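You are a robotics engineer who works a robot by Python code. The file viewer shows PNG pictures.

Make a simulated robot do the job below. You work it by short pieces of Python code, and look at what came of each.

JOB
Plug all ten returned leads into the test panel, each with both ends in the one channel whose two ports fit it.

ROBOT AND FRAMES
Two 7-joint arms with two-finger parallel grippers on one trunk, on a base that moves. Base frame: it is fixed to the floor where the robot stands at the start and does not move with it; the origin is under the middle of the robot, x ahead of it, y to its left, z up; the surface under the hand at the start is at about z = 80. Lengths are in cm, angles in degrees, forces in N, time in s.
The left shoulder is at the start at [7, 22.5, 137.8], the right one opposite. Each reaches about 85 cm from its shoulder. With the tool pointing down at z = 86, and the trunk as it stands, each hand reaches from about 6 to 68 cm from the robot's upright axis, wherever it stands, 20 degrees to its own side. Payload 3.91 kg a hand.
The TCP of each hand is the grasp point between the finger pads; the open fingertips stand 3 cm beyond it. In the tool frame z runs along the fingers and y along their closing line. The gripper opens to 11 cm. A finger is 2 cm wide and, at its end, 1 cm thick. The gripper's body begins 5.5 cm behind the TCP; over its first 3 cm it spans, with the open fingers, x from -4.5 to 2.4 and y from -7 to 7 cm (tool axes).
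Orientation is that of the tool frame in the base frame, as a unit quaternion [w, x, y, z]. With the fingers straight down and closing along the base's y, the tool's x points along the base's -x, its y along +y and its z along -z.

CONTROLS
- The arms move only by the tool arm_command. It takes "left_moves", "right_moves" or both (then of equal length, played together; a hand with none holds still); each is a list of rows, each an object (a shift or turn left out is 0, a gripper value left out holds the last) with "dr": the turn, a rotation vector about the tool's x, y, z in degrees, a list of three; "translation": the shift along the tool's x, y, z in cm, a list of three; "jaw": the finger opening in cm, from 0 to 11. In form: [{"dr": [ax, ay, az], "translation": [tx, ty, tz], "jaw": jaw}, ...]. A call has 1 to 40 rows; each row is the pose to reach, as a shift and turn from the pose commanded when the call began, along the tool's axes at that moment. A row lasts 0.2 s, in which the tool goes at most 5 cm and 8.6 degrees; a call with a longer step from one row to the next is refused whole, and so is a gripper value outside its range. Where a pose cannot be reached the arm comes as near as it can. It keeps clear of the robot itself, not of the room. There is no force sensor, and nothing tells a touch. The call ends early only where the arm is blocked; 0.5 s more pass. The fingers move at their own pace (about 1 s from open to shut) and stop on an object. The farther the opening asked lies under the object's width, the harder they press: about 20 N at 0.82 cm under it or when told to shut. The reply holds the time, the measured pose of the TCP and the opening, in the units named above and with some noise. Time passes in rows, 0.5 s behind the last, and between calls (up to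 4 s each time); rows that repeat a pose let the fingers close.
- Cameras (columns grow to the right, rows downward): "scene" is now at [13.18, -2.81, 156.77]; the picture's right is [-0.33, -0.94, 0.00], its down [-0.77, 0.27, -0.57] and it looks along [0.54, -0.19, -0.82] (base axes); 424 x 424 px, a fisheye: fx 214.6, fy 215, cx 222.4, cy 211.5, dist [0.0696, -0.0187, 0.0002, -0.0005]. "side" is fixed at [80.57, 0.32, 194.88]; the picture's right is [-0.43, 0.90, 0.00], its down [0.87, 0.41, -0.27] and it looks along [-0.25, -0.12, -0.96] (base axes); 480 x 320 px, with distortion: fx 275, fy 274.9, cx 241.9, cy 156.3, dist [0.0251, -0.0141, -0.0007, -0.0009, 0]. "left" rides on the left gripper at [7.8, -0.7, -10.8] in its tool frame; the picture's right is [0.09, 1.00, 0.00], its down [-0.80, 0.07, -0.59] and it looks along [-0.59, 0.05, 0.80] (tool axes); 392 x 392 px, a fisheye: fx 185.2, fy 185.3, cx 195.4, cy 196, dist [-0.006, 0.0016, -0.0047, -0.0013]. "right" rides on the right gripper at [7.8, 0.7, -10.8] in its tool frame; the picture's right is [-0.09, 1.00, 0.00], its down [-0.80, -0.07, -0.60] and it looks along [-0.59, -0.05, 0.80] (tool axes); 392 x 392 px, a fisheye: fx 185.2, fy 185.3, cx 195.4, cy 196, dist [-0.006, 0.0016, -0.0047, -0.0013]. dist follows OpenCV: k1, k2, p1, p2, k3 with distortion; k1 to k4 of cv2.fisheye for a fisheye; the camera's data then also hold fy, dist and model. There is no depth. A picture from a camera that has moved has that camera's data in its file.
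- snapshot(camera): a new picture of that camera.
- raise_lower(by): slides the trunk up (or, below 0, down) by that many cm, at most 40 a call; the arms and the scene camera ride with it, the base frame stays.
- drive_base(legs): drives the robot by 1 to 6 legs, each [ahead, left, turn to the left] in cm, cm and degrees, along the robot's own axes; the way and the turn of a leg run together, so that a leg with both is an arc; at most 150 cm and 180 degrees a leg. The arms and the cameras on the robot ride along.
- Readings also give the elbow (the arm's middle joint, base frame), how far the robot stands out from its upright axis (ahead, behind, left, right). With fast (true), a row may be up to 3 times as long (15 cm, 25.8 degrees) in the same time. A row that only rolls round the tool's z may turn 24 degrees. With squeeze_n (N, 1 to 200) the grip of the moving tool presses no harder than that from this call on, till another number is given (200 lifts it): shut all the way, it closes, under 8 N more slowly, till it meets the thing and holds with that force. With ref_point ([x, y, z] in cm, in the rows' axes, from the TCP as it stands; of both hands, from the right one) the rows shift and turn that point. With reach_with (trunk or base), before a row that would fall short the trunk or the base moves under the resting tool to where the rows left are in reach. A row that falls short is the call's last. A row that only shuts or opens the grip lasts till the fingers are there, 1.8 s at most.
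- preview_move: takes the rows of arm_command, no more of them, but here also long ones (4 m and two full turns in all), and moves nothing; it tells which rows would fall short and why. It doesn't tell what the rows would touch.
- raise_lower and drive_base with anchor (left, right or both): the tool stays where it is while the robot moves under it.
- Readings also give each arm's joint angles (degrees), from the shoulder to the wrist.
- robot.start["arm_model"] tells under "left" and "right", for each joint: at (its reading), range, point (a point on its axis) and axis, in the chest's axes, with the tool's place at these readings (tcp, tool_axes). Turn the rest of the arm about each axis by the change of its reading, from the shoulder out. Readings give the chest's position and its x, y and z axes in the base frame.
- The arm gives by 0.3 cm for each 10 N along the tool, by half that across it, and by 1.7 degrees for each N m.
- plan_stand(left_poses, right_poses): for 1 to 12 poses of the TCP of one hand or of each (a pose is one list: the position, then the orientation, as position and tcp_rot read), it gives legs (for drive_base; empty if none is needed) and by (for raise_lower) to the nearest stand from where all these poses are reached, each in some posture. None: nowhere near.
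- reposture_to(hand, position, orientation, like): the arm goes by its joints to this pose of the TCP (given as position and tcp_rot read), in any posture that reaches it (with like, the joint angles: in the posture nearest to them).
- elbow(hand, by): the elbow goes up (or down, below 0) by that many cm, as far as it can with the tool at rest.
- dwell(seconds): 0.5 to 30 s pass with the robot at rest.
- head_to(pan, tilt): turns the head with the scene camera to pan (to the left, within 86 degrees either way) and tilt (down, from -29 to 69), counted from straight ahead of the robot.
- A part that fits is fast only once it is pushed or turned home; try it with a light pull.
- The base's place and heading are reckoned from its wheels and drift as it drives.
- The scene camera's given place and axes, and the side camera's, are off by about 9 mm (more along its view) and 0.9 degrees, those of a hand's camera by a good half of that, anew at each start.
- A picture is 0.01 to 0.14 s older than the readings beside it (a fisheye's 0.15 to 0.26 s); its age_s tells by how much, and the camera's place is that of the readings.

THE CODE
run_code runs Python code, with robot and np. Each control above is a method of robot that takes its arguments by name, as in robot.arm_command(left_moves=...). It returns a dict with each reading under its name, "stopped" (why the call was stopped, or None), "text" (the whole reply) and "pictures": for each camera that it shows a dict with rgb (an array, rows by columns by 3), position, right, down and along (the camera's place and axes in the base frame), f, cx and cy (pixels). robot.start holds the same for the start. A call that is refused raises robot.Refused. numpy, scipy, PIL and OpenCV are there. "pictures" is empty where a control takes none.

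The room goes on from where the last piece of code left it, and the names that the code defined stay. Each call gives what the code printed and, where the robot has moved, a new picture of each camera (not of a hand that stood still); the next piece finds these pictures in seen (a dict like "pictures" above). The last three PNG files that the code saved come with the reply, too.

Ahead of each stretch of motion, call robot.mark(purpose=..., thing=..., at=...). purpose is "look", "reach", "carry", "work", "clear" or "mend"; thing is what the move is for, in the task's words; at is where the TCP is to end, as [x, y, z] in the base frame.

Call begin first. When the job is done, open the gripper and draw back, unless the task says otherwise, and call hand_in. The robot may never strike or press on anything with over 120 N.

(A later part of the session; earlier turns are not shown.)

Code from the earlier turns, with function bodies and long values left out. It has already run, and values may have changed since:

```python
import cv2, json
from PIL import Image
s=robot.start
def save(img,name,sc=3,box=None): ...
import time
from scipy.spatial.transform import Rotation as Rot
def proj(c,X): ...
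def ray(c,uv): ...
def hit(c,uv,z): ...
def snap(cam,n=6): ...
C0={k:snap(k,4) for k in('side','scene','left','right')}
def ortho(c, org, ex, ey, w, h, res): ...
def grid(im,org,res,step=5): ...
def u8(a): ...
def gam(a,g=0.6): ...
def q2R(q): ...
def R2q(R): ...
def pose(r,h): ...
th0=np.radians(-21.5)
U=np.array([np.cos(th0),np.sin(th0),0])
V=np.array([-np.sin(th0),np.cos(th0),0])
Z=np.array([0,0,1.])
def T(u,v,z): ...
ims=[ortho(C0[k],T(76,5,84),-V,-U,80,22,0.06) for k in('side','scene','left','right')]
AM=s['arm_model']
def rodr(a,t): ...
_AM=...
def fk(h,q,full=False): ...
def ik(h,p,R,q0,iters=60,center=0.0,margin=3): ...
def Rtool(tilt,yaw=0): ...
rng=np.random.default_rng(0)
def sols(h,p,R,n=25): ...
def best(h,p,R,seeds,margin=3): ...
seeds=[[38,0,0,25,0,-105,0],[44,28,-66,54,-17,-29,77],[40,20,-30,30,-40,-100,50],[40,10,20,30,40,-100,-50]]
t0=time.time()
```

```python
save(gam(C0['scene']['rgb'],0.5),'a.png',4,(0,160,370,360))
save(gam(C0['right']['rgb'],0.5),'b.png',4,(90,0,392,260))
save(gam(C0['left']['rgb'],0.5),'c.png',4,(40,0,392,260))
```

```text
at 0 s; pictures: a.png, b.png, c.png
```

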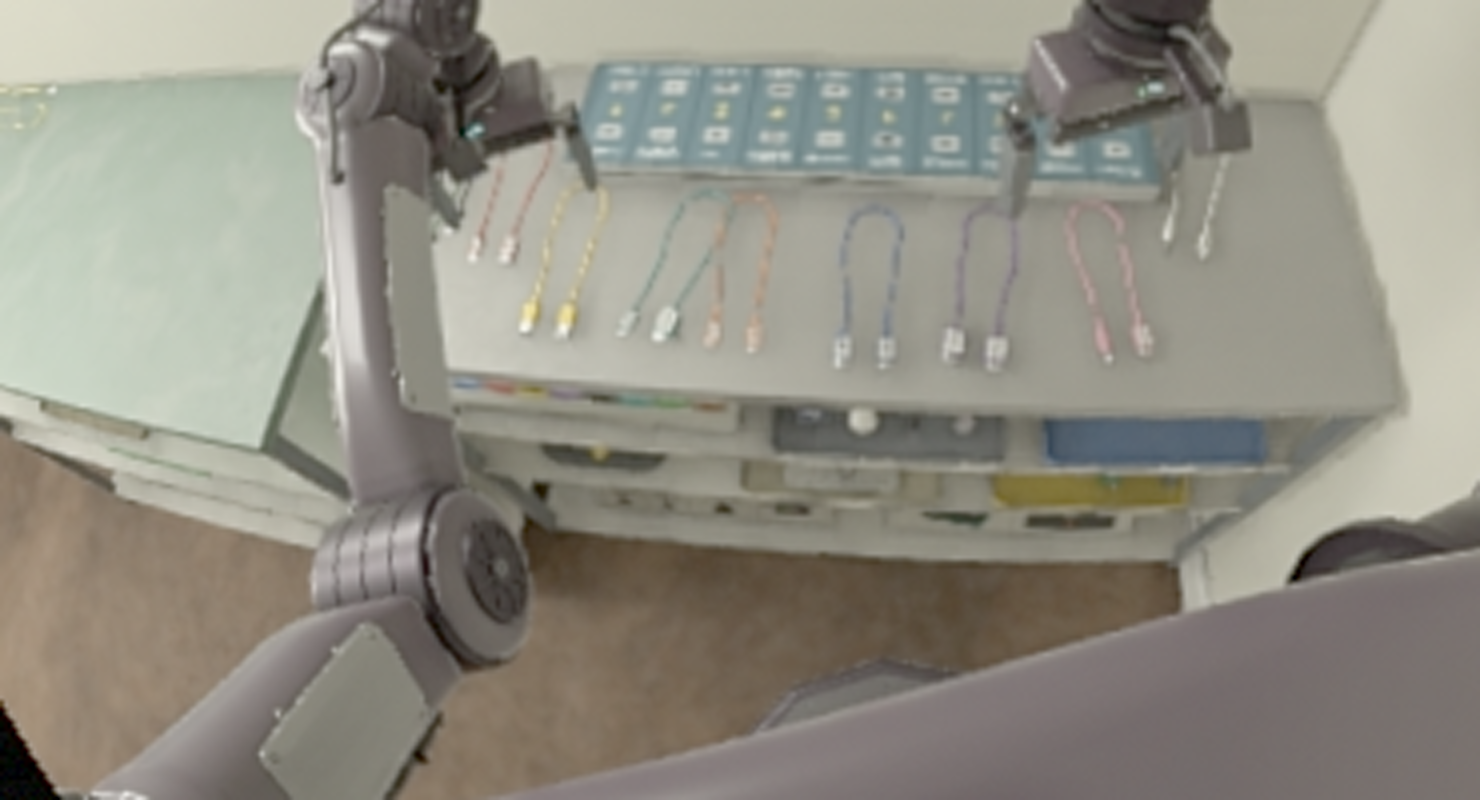

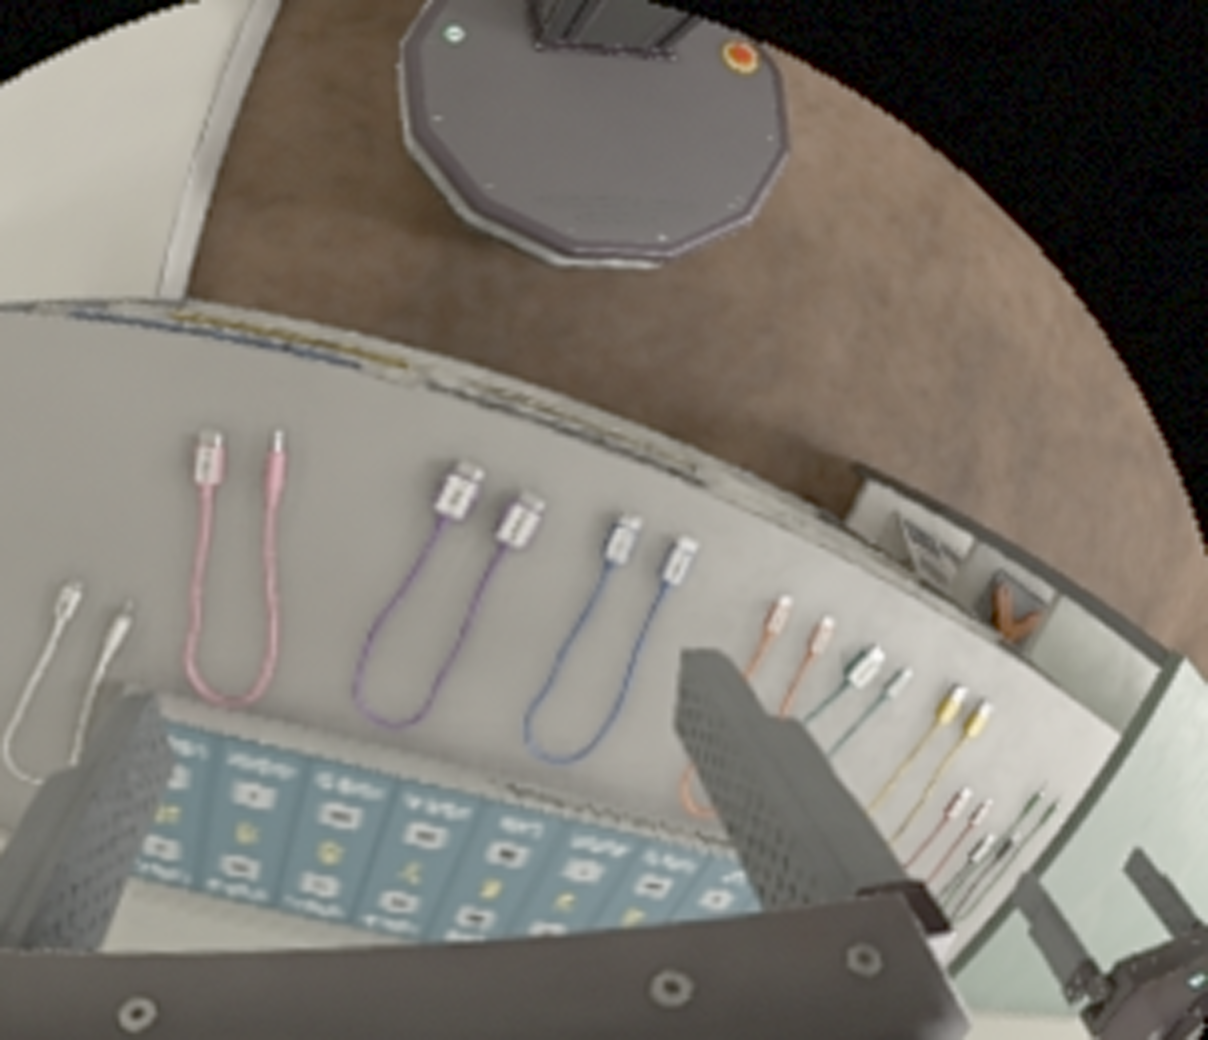

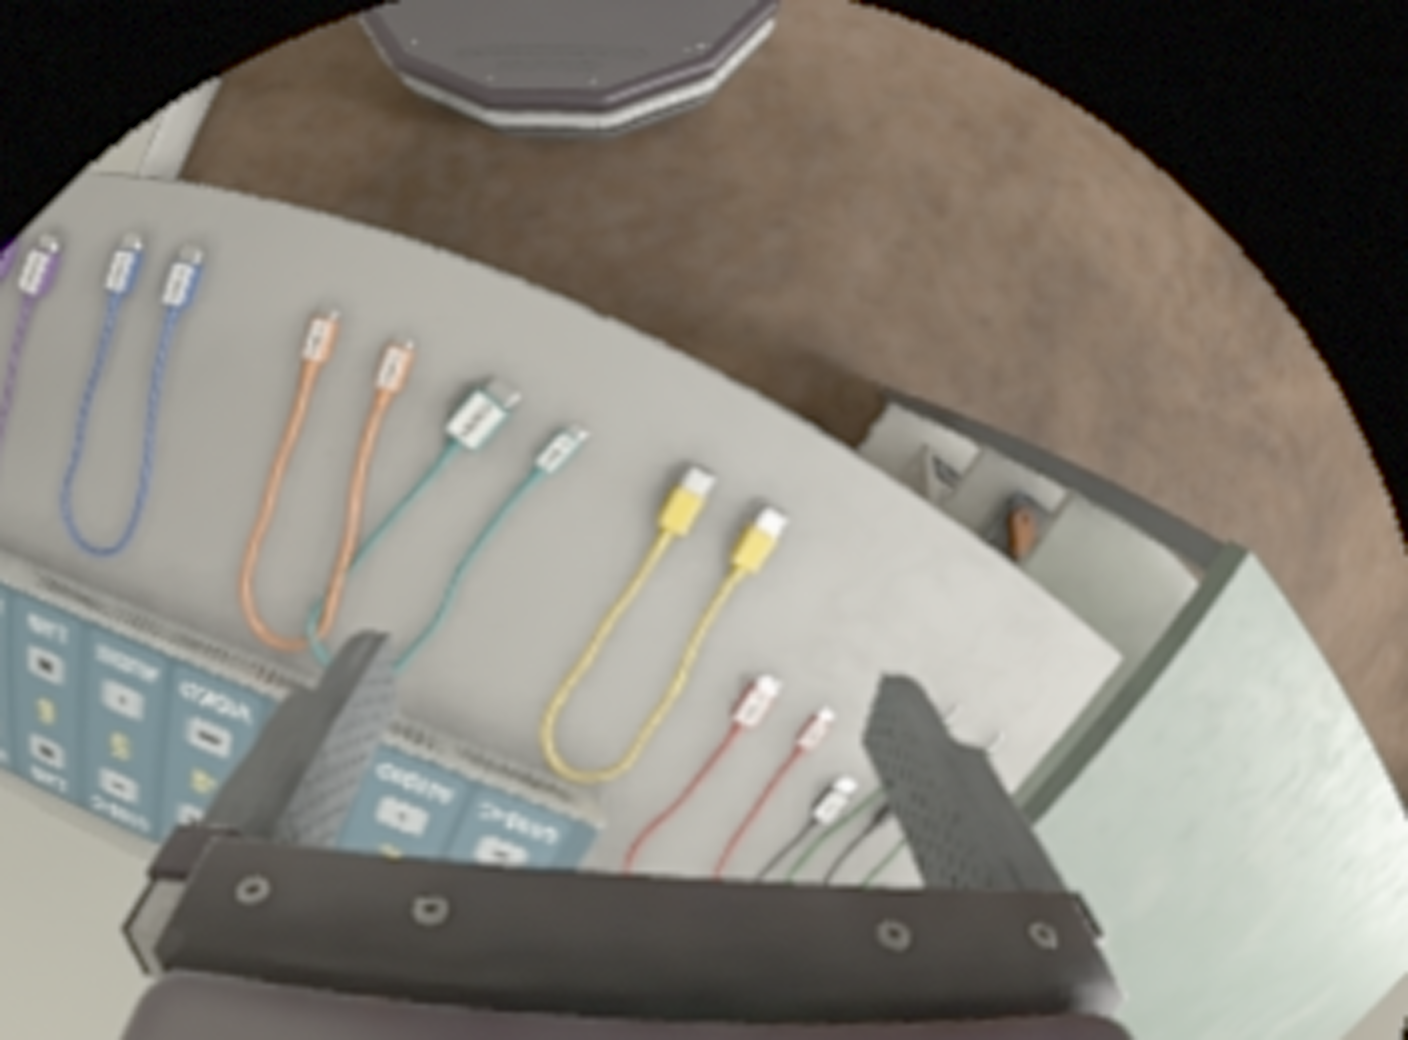

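```python
def tri(obs):
    A=np.zeros((3,3));b=np.zeros(3)
    for c,uv in obs:
        d=ray(c,np.array(uv,float)); M=np.eye(3)-np.outer(d,d); A+=M; b+=M@np.asarray(c['position'])
    X=np.linalg.solve(A,b); return X,[np.round(proj(c,X)-uv,1) for c,uv in obs]
def toT(X): X=np.asarray(X); return np.stack([X@U,X@V,X@Z],-1)
X,e=tri([(C0['right'],(386,163.5)),(C0['left'],(351,136.6)),(C0['scene'],(65.2,270.8)),(C0['side'],(385,236))]); print(toT(X),e)
X,e=tri([(C0['right'],(369.5,183.5)),(C0['left'],(320,163)),(C0['side'],(357.5,248.5))]); print('table corner',toT(X),e)
def rodb(a,t):
    K=np.array([[0,-a[2],a[1]],[a[2],0,-a[0]],[-a[1],a[0],0]]); return np.eye(3)+np.sin(t)[:,None,None]*K+(1-np.cos(t))[:,None,None]*(K@K)
def fkb(h,Q):
    m=_AM[h]; N=len(Q); R=np.tile(np.eye(3),(N,1,1)); t=np.zeros((N,3)); pts=[];axs=[]
    for i in range(7):
        pts.append(R@m['pt'][i]+t); axs.append(R@m['ax'][i])
        Ri=rodb(m['ax'][i],np.radians(Q[:,i]-m['at'][i])); ti=m['pt'][i]-Ri@m['pt'][i]
        t=(R@ti[...,None])[...,0]+t; R=R@Ri
    return R@m['tcp']+t,R@m['R'],np.stack(pts,1),np.stack(axs,1)
def ikb(h,Pp,RR,Q0,margin=5,iters=60):
    m=_AM[h]; Q=np.array(Q0,float); lo=m['rng'][:,0]+margin; hi=m['rng'][:,1]-margin; Q=np.clip(Q,lo,hi)
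    for it in range(iters):
        p,R,pts,axs=fkb(h,Q)
        e=np.concatenate([Pp-p,20*Rot.from_matrix(RR@R.transpose(0,2,1)).as_rotvec()],1)
        J=np.concatenate([np.cross(axs,p[:,None]-pts),20*axs],2).transpose(0,2,1); W=np.ones_like(Q)
        for _ in range(2):
            Jw=J*W[:,None,:]; dq=np.degrees((Jw.transpose(0,2,1)@np.linalg.solve(Jw@Jw.transpose(0,2,1)+0.5*np.eye(6),e[...,None]))[...,0])
            dq*=np.minimum(1,20/np.maximum(abs(dq).max(1),1e-9))[:,None]
            W=W*~(((Q<=lo+1e-6)&(dq<0))|((Q>=hi-1e-6)&(dq>0)))
        Q=np.clip(Q+dq,lo,hi)
    p,R,pts,axs=fkb(h,Q)
    e=np.concatenate([Pp-p,20*Rot.from_matrix(RR@R.transpose(0,2,1)).as_rotvec()],1)
    return Q,np.linalg.norm(e,axis=1),pts
def Rz(a): return Rot.from_euler('z',a,degrees=True).as_matrix()
def reachmap(h,head,Rt,dz,dus,lats,ns=12,margin=6):
    m=_AM[h]; G=np.array([[du,l,dz] for du in dus for l in lats],float)
    Pp=np.repeat(G@Rz(head),ns,0); RR=np.tile(Rz(head).T@Rt,(len(Pp),1,1))
    Q0=rng.uniform(m['rng'][:,0],m['rng'][:,1],(len(Pp),7))
    Q0[::ns]=[38,0,0,25,0,-105,0]; Q0[1::ns]=[44,28,-66,54,-17,-29,77]; Q0[2::ns]=[40,20,-30,30,-40,-100,50]; Q0[3::ns]=[-20,110,30,90,-60,60,120]
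    Q,e,pts=ikb(h,Pp,RR,Q0,margin); ok=(e<0.1).reshape(len(dus),len(lats),ns); Q=Q.reshape(len(dus),len(lats),ns,7)
    print('head',head,'dz',dz,'lats',list(lats))
    for i,du in enumerate(dus):
        print('%3d'%du,' '.join({(0,0):'.',(1,0):'n',(0,1):'p',(1,1):'B'}[(int((ok[i,j]&(Q[i,j,:,5]<0)).any()),int((ok[i,j]&(Q[i,j,:,5]>0)).any()))] for j in range(len(lats))))
t0=time.time()
for head in(0,30):
    for dz in(-60,-52,-40,-28):
        reachmap('right',head,Rtool(-45),dz,range(30,60,4),range(-60,21,10))
print(time.time()-t0)
```

```text
[33.41615918 69.66826191 79.62746816] [array([-0.1,  0. ]), array([1.9, 0.8]), array([1.5, 0.4]), array([0.4, 0.4])]
table corner [45.35734108 64.82234551 80.01120891] [array([ 0.4, -0.6]), array([-0. ,  0.7]), array([-0.5,  0.1])]
head 0 dz -60 lats [-60, -50, -40, -30, -20, -10, 0, 10, 20]
 30 . n n B p B n . .
 34 . . n n n n . . .
 38 . . . n n n . . .
 42 . . . . . . . . .
 46 . . . . . . . . .
 50 . . . . . . . . .
 54 . . . . . . . . .
 58 . . . . . . . . .
head 0 dz -52 lats [-60, -50, -40, -30, -20, -10, 0, 10, 20]
 30 n . p p p p p . .
 34 . n . p p p n . .
 38 . n n . . . n . .
 42 . . n n n n . . .
 46 . . . n n . . . .
 50 . . . . . . . . .
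 54 . . . . . . . . .
 58 . . . . . . . . .
head 0 dz -40 lats [-60, -50, -40, -30, -20, -10, 0, 10, 20]
 30 p . p p p p p . .
 34 . p p p p p p . .
 38 n . p . p p p . .
 42 . . . . . . . . .
 46 . . . . . . . . .
 50 . . . . . . . . .
 54 . . . . . . . . .
 58 . . . . . . . . .
head 0 dz -28 lats [-60, -50, -40, -30, -20, -10, 0, 10, 20]
 30 p p . . p p p p .
 34 . p p . p p p p .
 38 . . . p . p p . .
 42 . . . . . . . . .
 46 . . . . . . . . .
 50 . . . . . . . . .
 54 . . . . . . . . .
 58 . . . . . . . . .
head 30 dz -60 lats [-60, -50, -40, -30, -20, -10, 0, 10, 20]
 30 . B B B p p B B n
 34 . B B B p p B B .
 38 . . B B p p B n .
 42 . . n B B B B n .
 46 . . . n n n n . .
 50 . . . . n . . . .
 54 . . . . . . . . .
 58 . . . . . . . . .
head 30 dz -52 lats [-60, -50, -40, -30, -20, -10, 0, 10, 20]
 30 B p p p p p p p p
 34 B p p p p p p p B
 38 . B p p p p p p n
 42 . n p p p p p B n
 46 . . n p p p p n .
 50 . . n n . . n n .
 54 . . . n n n n . .
 58 . . . . . . . . .
head 30 dz -40 lats [-60, -50, -40, -30, -20, -10, 0, 10, 20]
 30 p p p p p p . p p
 34 p p p p p p p . p
 38 n p p . p p p p p
 42 n p . p p p p p p
 46 . . p . p p p p .
 50 . . . . . p p . .
 54 . . . . . . . . .
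 58 . . . . . . . . .
head 30 dz -28 lats [-60, -50, -40, -30, -20, -10, 0, 10, 20]
 30 p p p p p . p p .
 34 p p p p p p . p p
 38 p p p p p p . . .
 42 p p p p p p p p p
 46 . p p p p p p p p
 50 . p p p p . . . p
 54 . . . . . . . . .
 58 . . . . . . . . .
6.438265085220337
at 0 s; pictures: none, as the robot has not moved
```

```python
def reach2(h,head,Rt,dz,dus,lats,ns=24,margin=10):
    m=_AM[h]; G=np.array([[du,l,dz] for du in dus for l in lats],float)
    Pp=np.repeat(G@Rz(head),ns,0); RR=np.tile(Rz(head).T@Rt,(len(Pp),1,1))
    Q0=rng.uniform(m['rng'][:,0],m['rng'][:,1],(len(Pp),7))
    Q0[::ns]=[38,0,0,25,0,-105,0]; Q0[1::ns]=[44,28,-66,54,-17,-29,77]; Q0[2::ns]=[40,20,-30,30,-40,-100,50]; Q0[3::ns]=[-20,110,30,90,-60,60,120]
    Q,e,pts=ikb(h,Pp,RR,Q0,margin); ok=(e<0.1).reshape(len(dus),len(lats),ns); Q=Q.reshape(len(dus),len(lats),ns,7)
    return ['%3d '%du+' '.join({(0,0):'.',(1,0):'n',(0,1):'p',(1,1):'B'}[(int((ok[i,j]&(Q[i,j,:,5]<0)).any()),int((ok[i,j]&(Q[i,j,:,5]>0)).any()))] for j in range(len(lats))) for i,du in enumerate(dus)],Q,ok
lats=range(-60,41,10)
for head in(30,60):
    for dz in(-54,-44,-32):
        a,Q,ok=reach2('right',head,Rtool(-45),dz,range(30,60,4),lats); b,Q2,ok2=reach2('right',head,Rtool(45),dz+4,range(54,84,4),lats)
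        print('head',head,'dz',dz)
        for x,y in zip(a,b): print(x,'  |',y)
        print(Q[2,5][ok[2,5]][:5].round(0)); print(Q2[2,5][ok2[2,5]][:7].round(0))
```

```text
head 30 dz -54
 30 B p p p p p p p p . .   |  54 B B n n n n n n n n .
 34 . B p p p p p p B . .   |  58 B B n n n n n n n n .
 38 . n p p p p p p n . .   |  62 B B n n n n n n n . .
 42 . n B p p p p n . . .   |  66 . B n n n n n n n . .
 46 . . n . p p . n . . .   |  70 . B n n n n n n n . .
 50 . . . n . . n . . . .   |  74 . . B n n n n n . . .
 54 . . . . n n . . . . .   |  78 . . B n n n n B . . .
 58 . . . . . . . . . . .   |  82 . . . B n n B . . . .
[[  55.   44. -104.   65.  -74.   27.  136.]
 [  70.   40. -134.   72.  -51.   42.  151.]
 [  55.   44. -104.   65.  -74.   27.  136.]
 [  65.   42. -125.   70.  -60.   38.  146.]
 [  55.   44. -106.   65.  -73.   28.  136.]]
[[-12.   7.   8.  92.  13. -39.  15.]
 [ 19.  61. -65.  92.   5. -49.  97.]
 [  3.  55. -44.  92.   8. -48.  82.]
 [ -0.  52. -38.  92.   9. -47.  77.]
 [ -6. -11.  24.  92.  11. -36.  -8.]
 [ -5. -12.  25.  92.  11. -36. -10.]
 [-11.   4.  10.  92.  13. -39.  11.]]
head 30 dz -44
 30 p p p p p p . . p p .   |  54 B B n n n n n n n n .
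 34 n . . p p p p . . . .   |  58 B B n n n n n n n n .
 38 n p . p p p p p p . .   |  62 B B n n n n n n n n .
 42 n . . p p p p p . . .   |  66 B B n n n n n n n n .
 46 . . . p . p p p . . .   |  70 B B n n n n n n n . .
 50 . . . . . . . . . . .   |  74 . B n n n n n n n . .
 54 . . . . . . . . . . .   |  78 . B B n n n n n n . .
 58 . . . . . . . . . . .   |  82 . . B n n n n B . . .
[[  74.   55. -116.   89.  -74.   32.  148.]
 [  87.   -8.  137.   89.   74.   31. -132.]
 [  86.   52. -134.   91.  -62.   38.  153.]
 [  74.   55. -115.   89.  -74.   31.  147.]
 [  74.   55. -115.   89.  -74.   31.  148.]]
[[-13.  10.   8. 109.  14. -55.  14.]
 [ 19.  73. -54. 108. -16. -55. 111.]
 [ -8.  60. -21. 109. -10. -57.  88.]
 [ -2.  65. -29. 109. -12. -56.  96.]
 [ -1.  65. -29. 109. -12. -56.  96.]
 [ -6. -12.  21. 108.  19. -51. -17.]
 [ -6. -13.  21. 108.  19. -51. -17.]]
head 30 dz -32
 30 p p p p p . . p p p .   |  54 B B n n . n n n n n .
 34 p p p p p p . . p p .   |  58 B B n n n n n n n n .
 38 p p p p p p . . p p .   |  62 B B n n n n n n n n .
 42 p p p p p . p . . . .   |  66 B B n n n n n n n n .
 46 . p p p p . p p . . .   |  70 B B n n n n n n n n .
 50 . . p . . . . . . . .   |  74 B B n n n n n n n n .
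 54 . . . . . . . . . . .   |  78 . B B n n n n n n . .
 58 . . . . . . . . . . .   |  82 . B B n n n n n n . .
[[ 108.  -11.  137.  107.   72.   44. -139.]]
[[ -8.  14.  10. 122.  15. -75.  11.]
 [ 23.  78. -34. 120. -56. -53. 137.]
 [ -7.  36.  14. 120. -51. -71.  87.]
 [-46. 113.  21. 121. -44. -42. 158.]
 [  6.  71. -14. 119. -59. -56. 130.]
 [ -9.  24.  16. 122. -26. -75.  55.]
 [-43. 118.  15. 121. -41. -41. 162.]]
head 60 dz -54
 30 . B p p p p p p p p B   |  54 . B B n n n n n n n n
 34 . B p p p p p p p B n   |  58 . B B n n n n n n n n
 38 . . B p p p p p p B .   |  62 . B B n n n n n n n n
 42 . . B p p p p p p B .   |  66 . B B n n n n n n n B
 46 . . B p p p p p p n .   |  70 . . B n n n n n n B .
 50 . . . B p p p p B . .   |  74 . . B n n n n n n B .
 54 . . . B p p p B n . .   |  78 . . B n n n n n n B .
 58 . . . . B B B n . . .   |  82 . . . B n n n n B . .
[[-19.  71. -35.  81. -65.  23. 135.]
 [ 10.  78. -76.  84. -49.  32. 144.]
 [-21.  70. -32.  80. -67.  22. 134.]
 [-26.  65. -19.  78. -74.  16. 129.]]
[[-27.  -8.  50. 101.  -3. -34.  20.]
 [ -5.  89. -75. 101.  20. -49. 135.]
 [-56.  35.  17. 101.  14. -37.  73.]
 [-48.  19.  26. 101.   9. -35.  55.]
 [-54.  32.  19. 101.  13. -37.  69.]
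 [ 55.  -7. 136. 101. -20. -48. -72.]
 [-21. -12.  56. 101.  -6. -34.  14.]]
head 60 dz -44
 30 B p p p p p p . p p p   |  54 n B n n n n n n n n n
 34 . p p p p p p . . p p   |  58 n B n n n n n n n n n
 38 . B p p p p p . . p B   |  62 n B n n n n n n n n n
 42 . B p p p p p p . p B   |  66 . B n n n n n n n n n
 46 . B p p p p p p p p n   |  70 . B B n n n n n n n n
 50 . . p p p p p p p . .   |  74 . B B n n n n n n B B
 54 . . p p p p p p p . .   |  78 . . B n n n n n n B .
 58 . . . p . . . . p . .   |  82 . . B n n n n n n B .
[[ -27.  101.  -42.  106.  -37.   37.  156.]
 [  21.   96.  -83.  105.  -50.   33.  150.]
 [ 156.   80.  135.  106.  -39.   36.  155.]
 [  49.   96. -107.  104.  -54.   32.  148.]
 [ 154.   79.  137.  106.  -38.   37.  155.]]
[[-25. -12.  59. 118. -14. -49.  22.]
 [ -4. 109. -74. 118.  14. -48. 144.]
 [-54.  16.  40. 119.  -6. -45.  61.]
 [-55.  16.  40. 119.  -6. -45.  61.]
 [-26. -11.  58. 118. -14. -49.  24.]
 [-38. 117. -50. 118.  16. -50. 160.]
 [-31.  -7.  54. 118. -13. -48.  30.]]
head 60 dz -32
 30 p p p p p p . p p p p   |  54 n n n n . . . . n n n
 34 p p p p p p p p p p p   |  58 . n n n n . . n n n n
 38 B . p p p p p p p p p   |  62 B n n n n n n n n n n
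 42 . . p p p p p p p . p   |  66 B n n n n n n n n n n
 46 . p p p p p p p . . .   |  70 B B B n n n n n n n n
 50 . p p p p p p p p p p   |  74 . n B n n n n n n B B
 54 . p p p p p p p . p .   |  78 . B B n n n n n B B B
 58 . . p p p p p . . . .   |  82 . n B B n n n n B B .
[[  19.  118.  -72.  122.  -54.   42.  153.]
 [  33.  116.  -80.  121.  -63.   39.  150.]
 [  97.   19.  117.  120.   74.   36. -162.]
 [  -3.  124.  -61.  123.  -36.   46.  159.]
 [  98.   19.  117.  120.   72.   36. -162.]]
[[   2.  -12.   84.  132.  -52.  -71.   30.]
 [  13.  134.  -79.  134.   -1.  -39.  150.]
 [ -44.   13.   66.  132.  -55.  -55.   86.]
 [  69.  136. -105.  133.  -23.  -41.  128.]
 [  73.  137. -107.  133.  -25.  -42.  126.]
 [ 109.   11.  116.  132.   43.  -48. -162.]
 [ -22.    1.   74.  131.  -62.  -63.   66.]]
at 0 s; pictures: none, as the robot has not moved
```

```python
RT=np.stack([U,V,Z],1)   # bench -> base
def rows_rel(p0,R0,poses,jaws=None):
    rows=[]
    for i,(p,R) in enumerate(poses):
        d={'translation':[float(x) for x in R0.T@(p-p0)],'dr':[float(x) for x in np.degrees(Rot.from_matrix(R0.T@R).as_rotvec())]}
        if jaws is not None and jaws[i] is not None: d['jaw']=float(jaws[i])
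        rows.append(d)
    return rows
def hyp(stand,cz,seq):
    bu,bv,hd=stand
    return [(Rz(-hd)@(np.array(p,float)-[bu,bv,0])+[0,0,137.8-cz],Rz(-hd)@R) for p,R in seq]
p0,R0=pose(s,'right')
for stand,cz in(((14,5,55),133),((14,5,60),130)):
  for nm,seq in dict(blue=[([76,0,90],Rtool(10)),([54.5,3,83],Rtool(-45)),([79,2.5,88],Rtool(45)),([54.5,7,83],Rtool(-45)),([71,2.5,87],Rtool(45))],
     pink=[([76,0,90],Rtool(10)),([54.5,-23,83],Rtool(-45,10)),([79,-24,88],Rtool(45)),([54.5,29,83],Rtool(-45,-10)),([79,28,88],Rtool(45)),([66,-30,83],Rtool(-45,-15))]).items():
    r=robot.preview_move(right_moves=rows_rel(p0,R0,hyp(stand,cz,seq)))
    print(stand,cz,nm,r['text']); 
print(r.keys())
```

```text
(14, 5, 55) 133 blue every row is in reach
(14, 5, 55) 133 pink every row is in reach
(14, 5, 60) 130 blue every row is in reach
(14, 5, 60) 130 pink every row is in reach
dict_keys(['stopped', 'text', 'every row is in reach', 'pictures'])
at 0 s; pictures: scene, side
```

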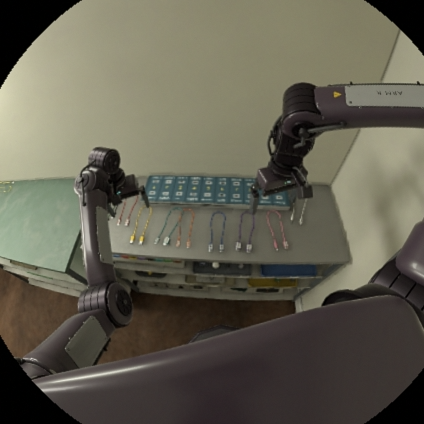

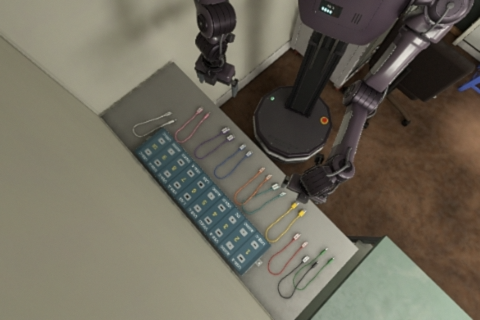

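```python
LOG=[]
def show(r):
    print('t',r['t'],'stopped',r['stopped']); p,R=pose(r,'right')
    print(' R tcp(bench)',toT(p).round(2),'gap',r['right_finger_gap'],'q',r['right_joint angles'])
    print(' base',r['robot x, y, heading'],'chest',r['chest position'],'elbow',toT(r['right_elbow']).round(0))
robot.mark(purpose='reach',thing='the returned leads and the test panel',at=[60.6,-5.5,114.3])
r=robot.drive_base(legs=[[12.9,-5.0,33.8]]); print(r['text']); LOG.append(r)
r=robot.head_to(pan=-55,tilt=57); show(r); LOG.append(r)
print(r['pictures'].keys())
```

```text
t: 2.5
left_position: [56.35, 43.32, 104.59]
left_tcp_rot: [-0.001, -0.296, 0.955, 0.0]
left_finger_gap: 10.98
left_joint angles: [36.5, -10.9, 4.1, 70.2, -35.2, -109.9, 36.8]
left_elbow: [25.37, 27.84, 115.38]
right_position: [62.81, -0.41, 114.44]
right_tcp_rot: [0.0, -0.295, 0.955, 0.0]
right_finger_gap: 11.01
right_joint angles: [-37.4, 129.7, 31.3, 122.5, -62.1, 18.6, 150.3]
right_elbow: [55.84, -26.38, 152.46]
trunk travel left (down, up): [-87.3, 6.7]
robot x, y, heading: [13.35, -0.74, 34.5]
stands out: [65.4, 26.5, 28.8, 53.1]
chest position: [14.13, -0.62, 137.78]
chest axes: [[0.8259, 0.5638, -0.0047], [-0.5638, 0.8259, 0.001], [0.0044, 0.0018, 1.0]]
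head pan, tilt: [-19.2, 54.8]
t 4.0 stopped None
 R tcp(bench) [ 58.53  22.64 114.29] gap 11.01 q [-37.4, 129.7, 31.3, 122.5, -62.1, 18.6, 150.3]
 base [13.36, -0.74, 34.5] chest [14.02, -0.64, 137.7] elbow [ 62.  -4. 152.]
dict_keys([])
at 4 s; pictures: scene, right, left, side
```

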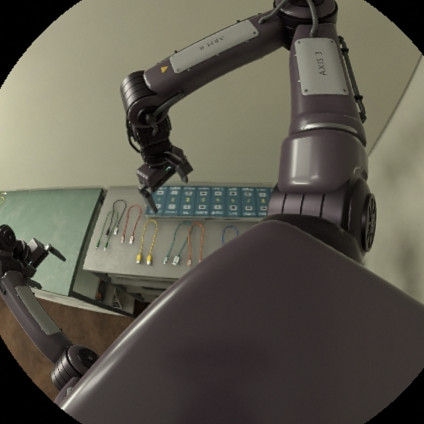

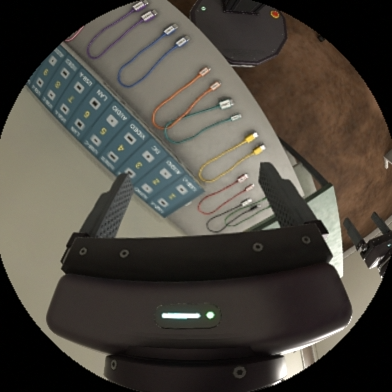

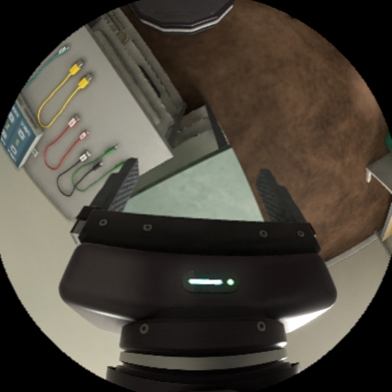

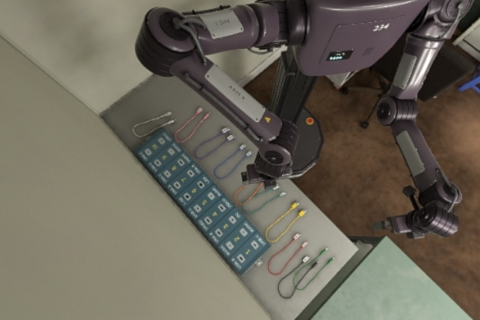

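```python
from scipy.interpolate import CubicSpline, PchipInterpolator
from scipy.spatial.transform import RotationSpline, Slerp
class St: pass
S=St(); VIEWS=[]
def meanpose(rs,h='right'):
    return np.mean([pose(r,h)[0] for r in rs],0), Rot.from_matrix([pose(r,h)[1] for r in rs]).mean().as_matrix()
S.p,S.R=meanpose(LOG[-2:]); S.r=LOG[-1]; S.stand=1; S.jaw=11.
def view(tag,n=4):
    c=snap('right',n); c.pop('all'); c.pop('reads')
    c.update(tag=tag,cmd=(S.p.copy(),S.R.copy()),meas=pose(S.r,'right'),r=S.r,stand=S.stand,gap=S.r['right_finger_gap'],i=len(VIEWS)); VIEWS.append(c); return c
def path(way,v=4.0,w=7.5,nmin=2,ref=None):
    # smooth path from the commanded pose through the way points (base frame); ref: tool point that follows the curve
    ref=np.zeros(3) if ref is None else np.asarray(ref,float)
    Ps=np.array([S.p+S.R@ref]+[p+R@ref for p,R in way]); Rs=Rot.from_matrix([S.R]+[R for p,R in way])
    d=np.maximum(np.linalg.norm(np.diff(Ps,axis=0),axis=1)/v,np.degrees((Rs[:-1].inv()*Rs[1:]).magnitude())/w)+1e-4
    t=np.r_[0,np.cumsum(d)]; tt=np.linspace(0,t[-1],400)
    rv=(Rs*Rs[0].inv()).as_rotvec()
    if len(t)>2: pp=PchipInterpolator(t,Ps)(tt); rr=PchipInterpolator(t,rv)(tt)
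    else: a=(tt/t[-1])[:,None]; pp=Ps[0]+a*(Ps[1]-Ps[0]); rr=a*rv[1]
    RR=Rot.from_rotvec(rr)*Rs[0]; tc=pp-RR.apply(ref)
    ds=np.maximum(np.linalg.norm(np.diff(tc,axis=0),axis=1)/v,np.degrees((RR[:-1].inv()*RR[1:]).magnitude())/w)+1e-9
    sl=np.r_[0,np.cumsum(ds)]; n=max(nmin,int(np.ceil(sl[-1])))
    while True:
        k=np.arange(n); wv=np.minimum(1,np.minimum(k+1,n-k)/2.5)
        if wv.max()*sl[-1]/wv.sum()<=1.0: break
        n+=1
    ti=np.interp(np.cumsum(wv)/wv.sum()*sl[-1],sl,np.arange(400.)); out=[]
    for x in ti:
        i=min(int(x),398); a=x-i; R=(Rot.from_rotvec(rr[i]*(1-a)+rr[i+1]*a)*Rs[0]).as_matrix()
        out.append((pp[i]*(1-a)+pp[i+1]*a-R@ref,R))
    return out
def play(poses,jaws=None,check=True,quiet=False,**kw):
    rows=rows_rel(S.p,S.R,poses,jaws)
    assert len(rows)<=40,len(rows)
    if check:
        pv=robot.preview_move(right_moves=rows)
        if 'every row is in reach' not in pv['text']: raise RuntimeError(pv['text'])
    r=robot.arm_command(right_moves=rows,**kw); LOG.append(r); S.r=r; S.p,S.R=poses[-1][0].copy(),poses[-1][1].copy()
    if jaws is not None:
        for j in jaws:
            if j is not None: S.jaw=j
    p,R=pose(r,'right')
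    if not quiet: print('t',r['t'],'rows',len(rows),'tcp',toT(p).round(2),'meas-cmd',toT(p-S.p).round(2),toT(np.degrees(Rot.from_matrix(R@S.R.T).as_rotvec())).round(2),'gap',r['right_finger_gap'],'q',r['right_joint angles'],'chest',r['chest position'][2])
    if r['stopped']: print('STOPPED',r['stopped'],r['text']); raise RuntimeError('stopped')
    return r
def go(way,jaw=None,v=4.0,w=7.5,nmin=2,ref=None,**kw):
    ps=path(way,v,w,nmin,ref); jw=None
    if jaw is not None: jw=[S.jaw+(jaw-S.jaw)*min(1,(i+1)/max(1,len(ps)*0.6)) for i in range(len(ps))] if abs(jaw-S.jaw)>0.31*len(ps) else [jaw]*len(ps)
    return play(ps,jw,**kw)
def PB(u,v,z,tilt,yaw=0): return (T(u,v,z),RT@Rtool(tilt,yaw))
def mark(purpose,thing,p): robot.mark(purpose=purpose,thing=thing,at=[round(float(x),1) for x in p])
view('stand')
CL1=snap('left',10)
mark('reach','the test panel',S.p-[0,0,6])
r=robot.raise_lower(by=-6); LOG.append(r); S.r=r; S.p=S.p-[0,0,6]; print(pose(r,'right')[0]-S.p)
view('low')
w1=PB(70,12,97,5,25); mark('look','the ports of the test panel',PB(77,0,90,10)[0])
go([w1],jaw=8); view('mid')
go([PB(77,0,90,10)],jaw=8); c=view('look',8)
save(c['rgb'],'a.png',3)
Image.fromarray(ortho(c,T(77,0,83),-V,-U,36,18,0.025)).save('b.png')
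```

```text
[-0.12   0.19  -0.025]
t 8.2 rows 7 tcp [69.66 11.95 97.06] meas-cmd [-0.34 -0.05  0.06] [0.01 0.45 0.06] gap 8.05 q [-33.3, 103.7, 8.6, 112.5, -59.5, -2.8, 148.5] chest 131.82
t 9.9 rows 6 tcp [ 7.658e+01 -6.000e-02  9.015e+01] meas-cmd [-0.42 -0.06  0.15] [-0.04  0.3   0.1 ] gap 8.05 q [-11.7, 102.9, -33.8, 101.4, -39.0, -4.6, 156.2] chest 131.98
Traceback (most recent call last):
  File "code13", line 61, in <module>
    save(c['rgb'],'a.png',3)
    ~~~~^^^^^^^^^^^^^^^^^^^^
  File "code1", line 12, in save
    Image.fromarray(im).save(name)
    ~~~~~~~~~~~~~~~^^^^
TypeError: Cannot handle this data type: (1, 1, 3), <f4
at 10 s; pictures: scene, right, left, side
```

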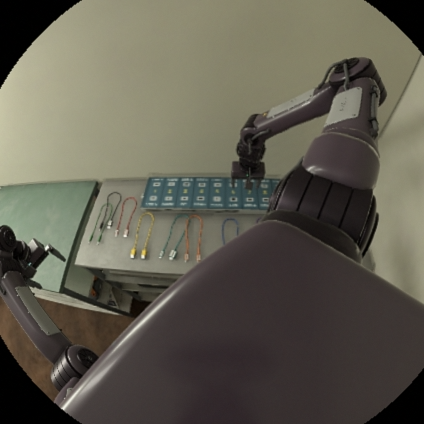

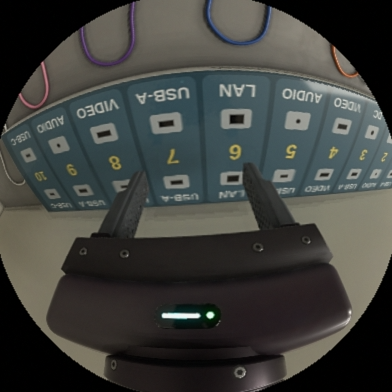

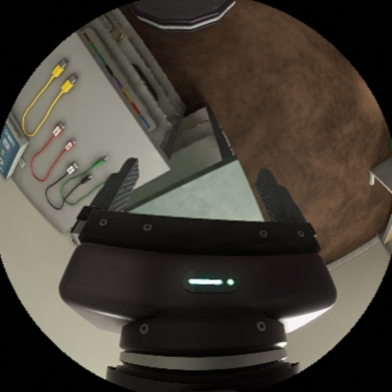

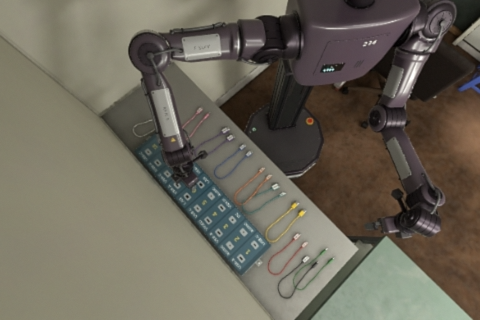

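```python
np.set_printoptions(suppress=True,linewidth=200)
def save(img,name,sc=3,box=None):
    if box: img=img[box[1]:box[3],box[0]:box[2]]
    im=cv2.resize(np.asarray(img,np.float32),None,fx=sc,fy=sc,interpolation=cv2.INTER_CUBIC)
    Image.fromarray(u8(im)).save(name)
c=VIEWS[-1]
save(gam(c['rgb'],0.7),'a.png',7,(85,80,315,200))
Image.fromarray(ortho(c,T(77,0,83),-V,-U,36,18,0.025)).save('b.png')
save(CL1['rgb'],'c.png',8,(10,50,130,210))
```

```text
at 10 s; pictures: a.png, b.png, c.png
```

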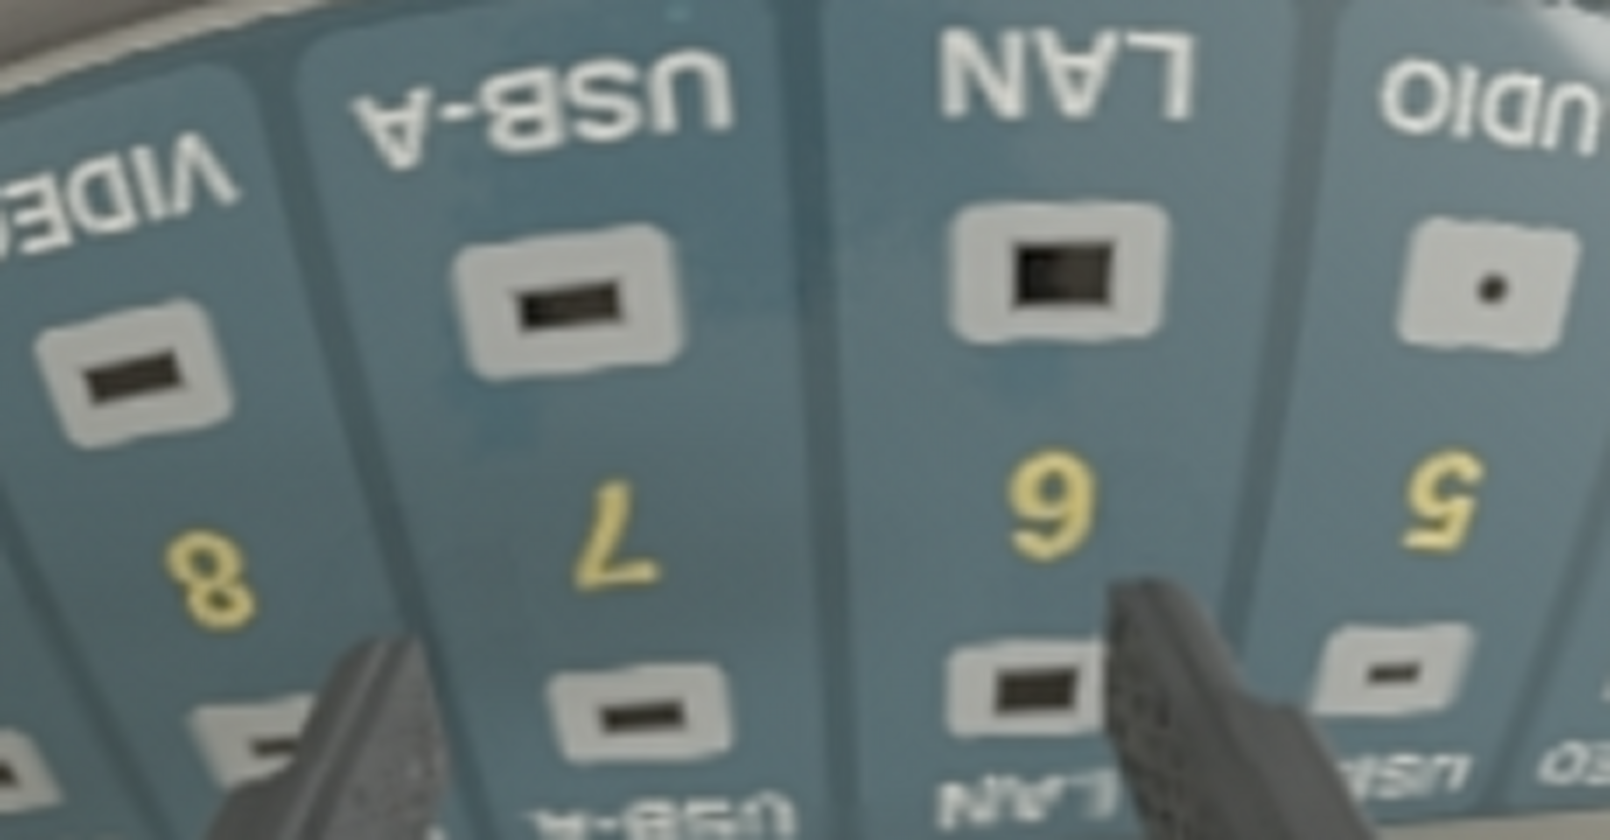

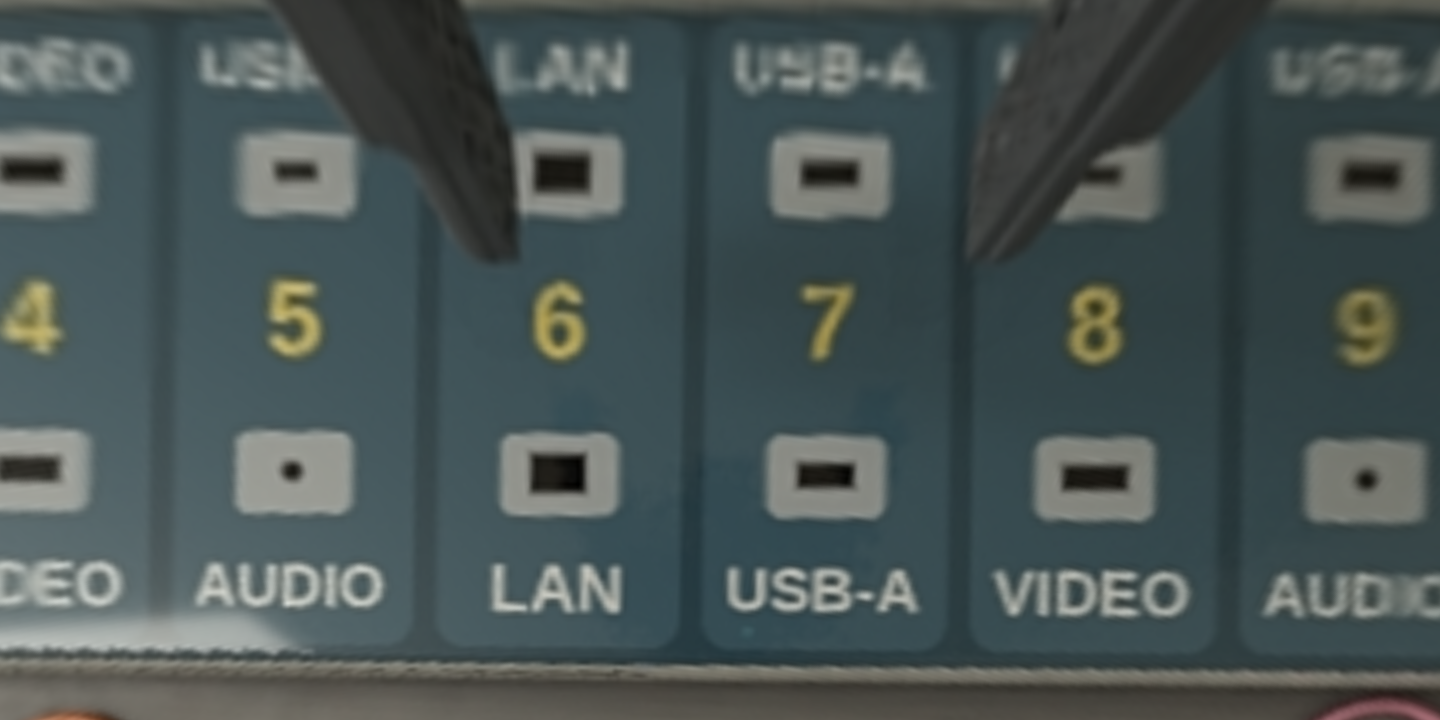

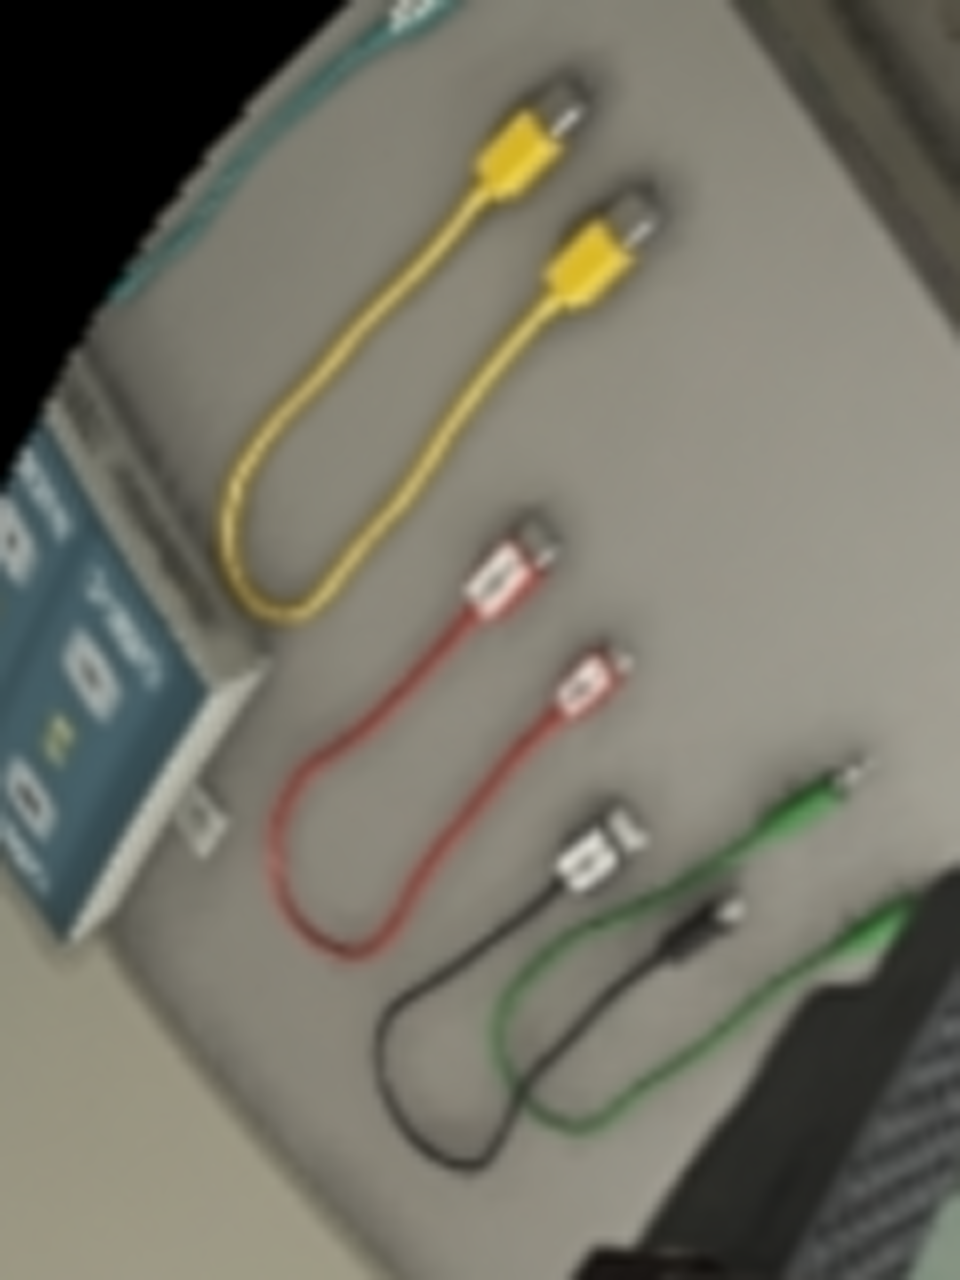

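```python
def camR(c):
    M=np.stack([c['right'],c['down'],c['along']],1); return Rot.from_matrix(M).as_matrix()
for c in VIEWS:
    p,R=c['meas']; print(c['tag'],(R.T@(c['position']-p)).round(3),np.degrees(Rot.from_matrix(R.T@camR(c)).as_rotvec()).round(2), c['age_s'])
    r=c['r']; q=r['right_joint angles']; pf,Rf=fk('right',q); Rc=np.array(r['chest axes']).T
    print('    fk-meas',toT(np.array(r['chest position'])+Rc@pf-p).round(2),np.degrees(Rot.from_matrix(Rc@Rf@R.T).as_rotvec()).round(2))
print(LOG[-1]['text'])
for k,c in enumerate(VIEWS[:3]):
    Image.fromarray(ortho(c,T(77,5,83.3),-V,-U,70,20,0.05)).save('abc'[k]+'.png')
```

```text
stand [  7.72    0.647 -10.9  ] [-27.58 -29.97  91.58] 0.229
    fk-meas [-0.42 -0.34  0.17] [ 0.06 -0.05 -0.07]
low [  7.827   0.49  -10.95 ] [-27.73 -29.94  91.63] 0.238
    fk-meas [-0.3  -0.49  0.33] [ 0.15 -0.1  -0.02]
mid [  7.853   0.567 -10.821] [-27.72 -30.1   91.46] 0.228
    fk-meas [-0.37 -0.37  0.23] [ 0.13 -0.3   0.07]
look [  7.626   0.584 -10.688] [-27.59 -30.11  91.42] 0.233
    fk-meas [-0.19 -0.26  0.17] [ 0.12 -0.15  0.13]
t: 9.9
left_position: [56.17, 43.31, 98.71]
left_tcp_rot: [-0.001, -0.295, 0.955, 0.001]
left_finger_gap: 10.98
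left_joint angles: [36.5, -10.7, 4.0, 69.8, -34.9, -109.5, 36.5]
left_elbow: [25.25, 28.27, 109.6]
right_position: [71.23, -28.12, 90.15]
right_tcp_rot: [0.083, 0.185, 0.979, -0.016]
right_finger_gap: 8.05
right_joint angles: [-11.7, 102.9, -33.8, 101.4, -39.0, -4.6, 156.2]
right_elbow: [50.96, -38.32, 136.85]
right joints allow a turn about the tool's z of: [20.0, -360.0]
trunk travel left (down, up): [-81.3, 12.7]
robot x, y, heading: [13.36, -0.74, 34.5]
stands out: [65.4, 26.5, 28.6, 59.6]
chest position: [14.05, -0.74, 131.98]
chest axes: [[0.8259, 0.5638, -0.0036], [-0.5638, 0.8259, 0.0021], [0.0042, 0.0003, 1.0]]
head pan, tilt: [-55.1, 56.9]
at 10 s; pictures: a.png, b.png, c.png
```

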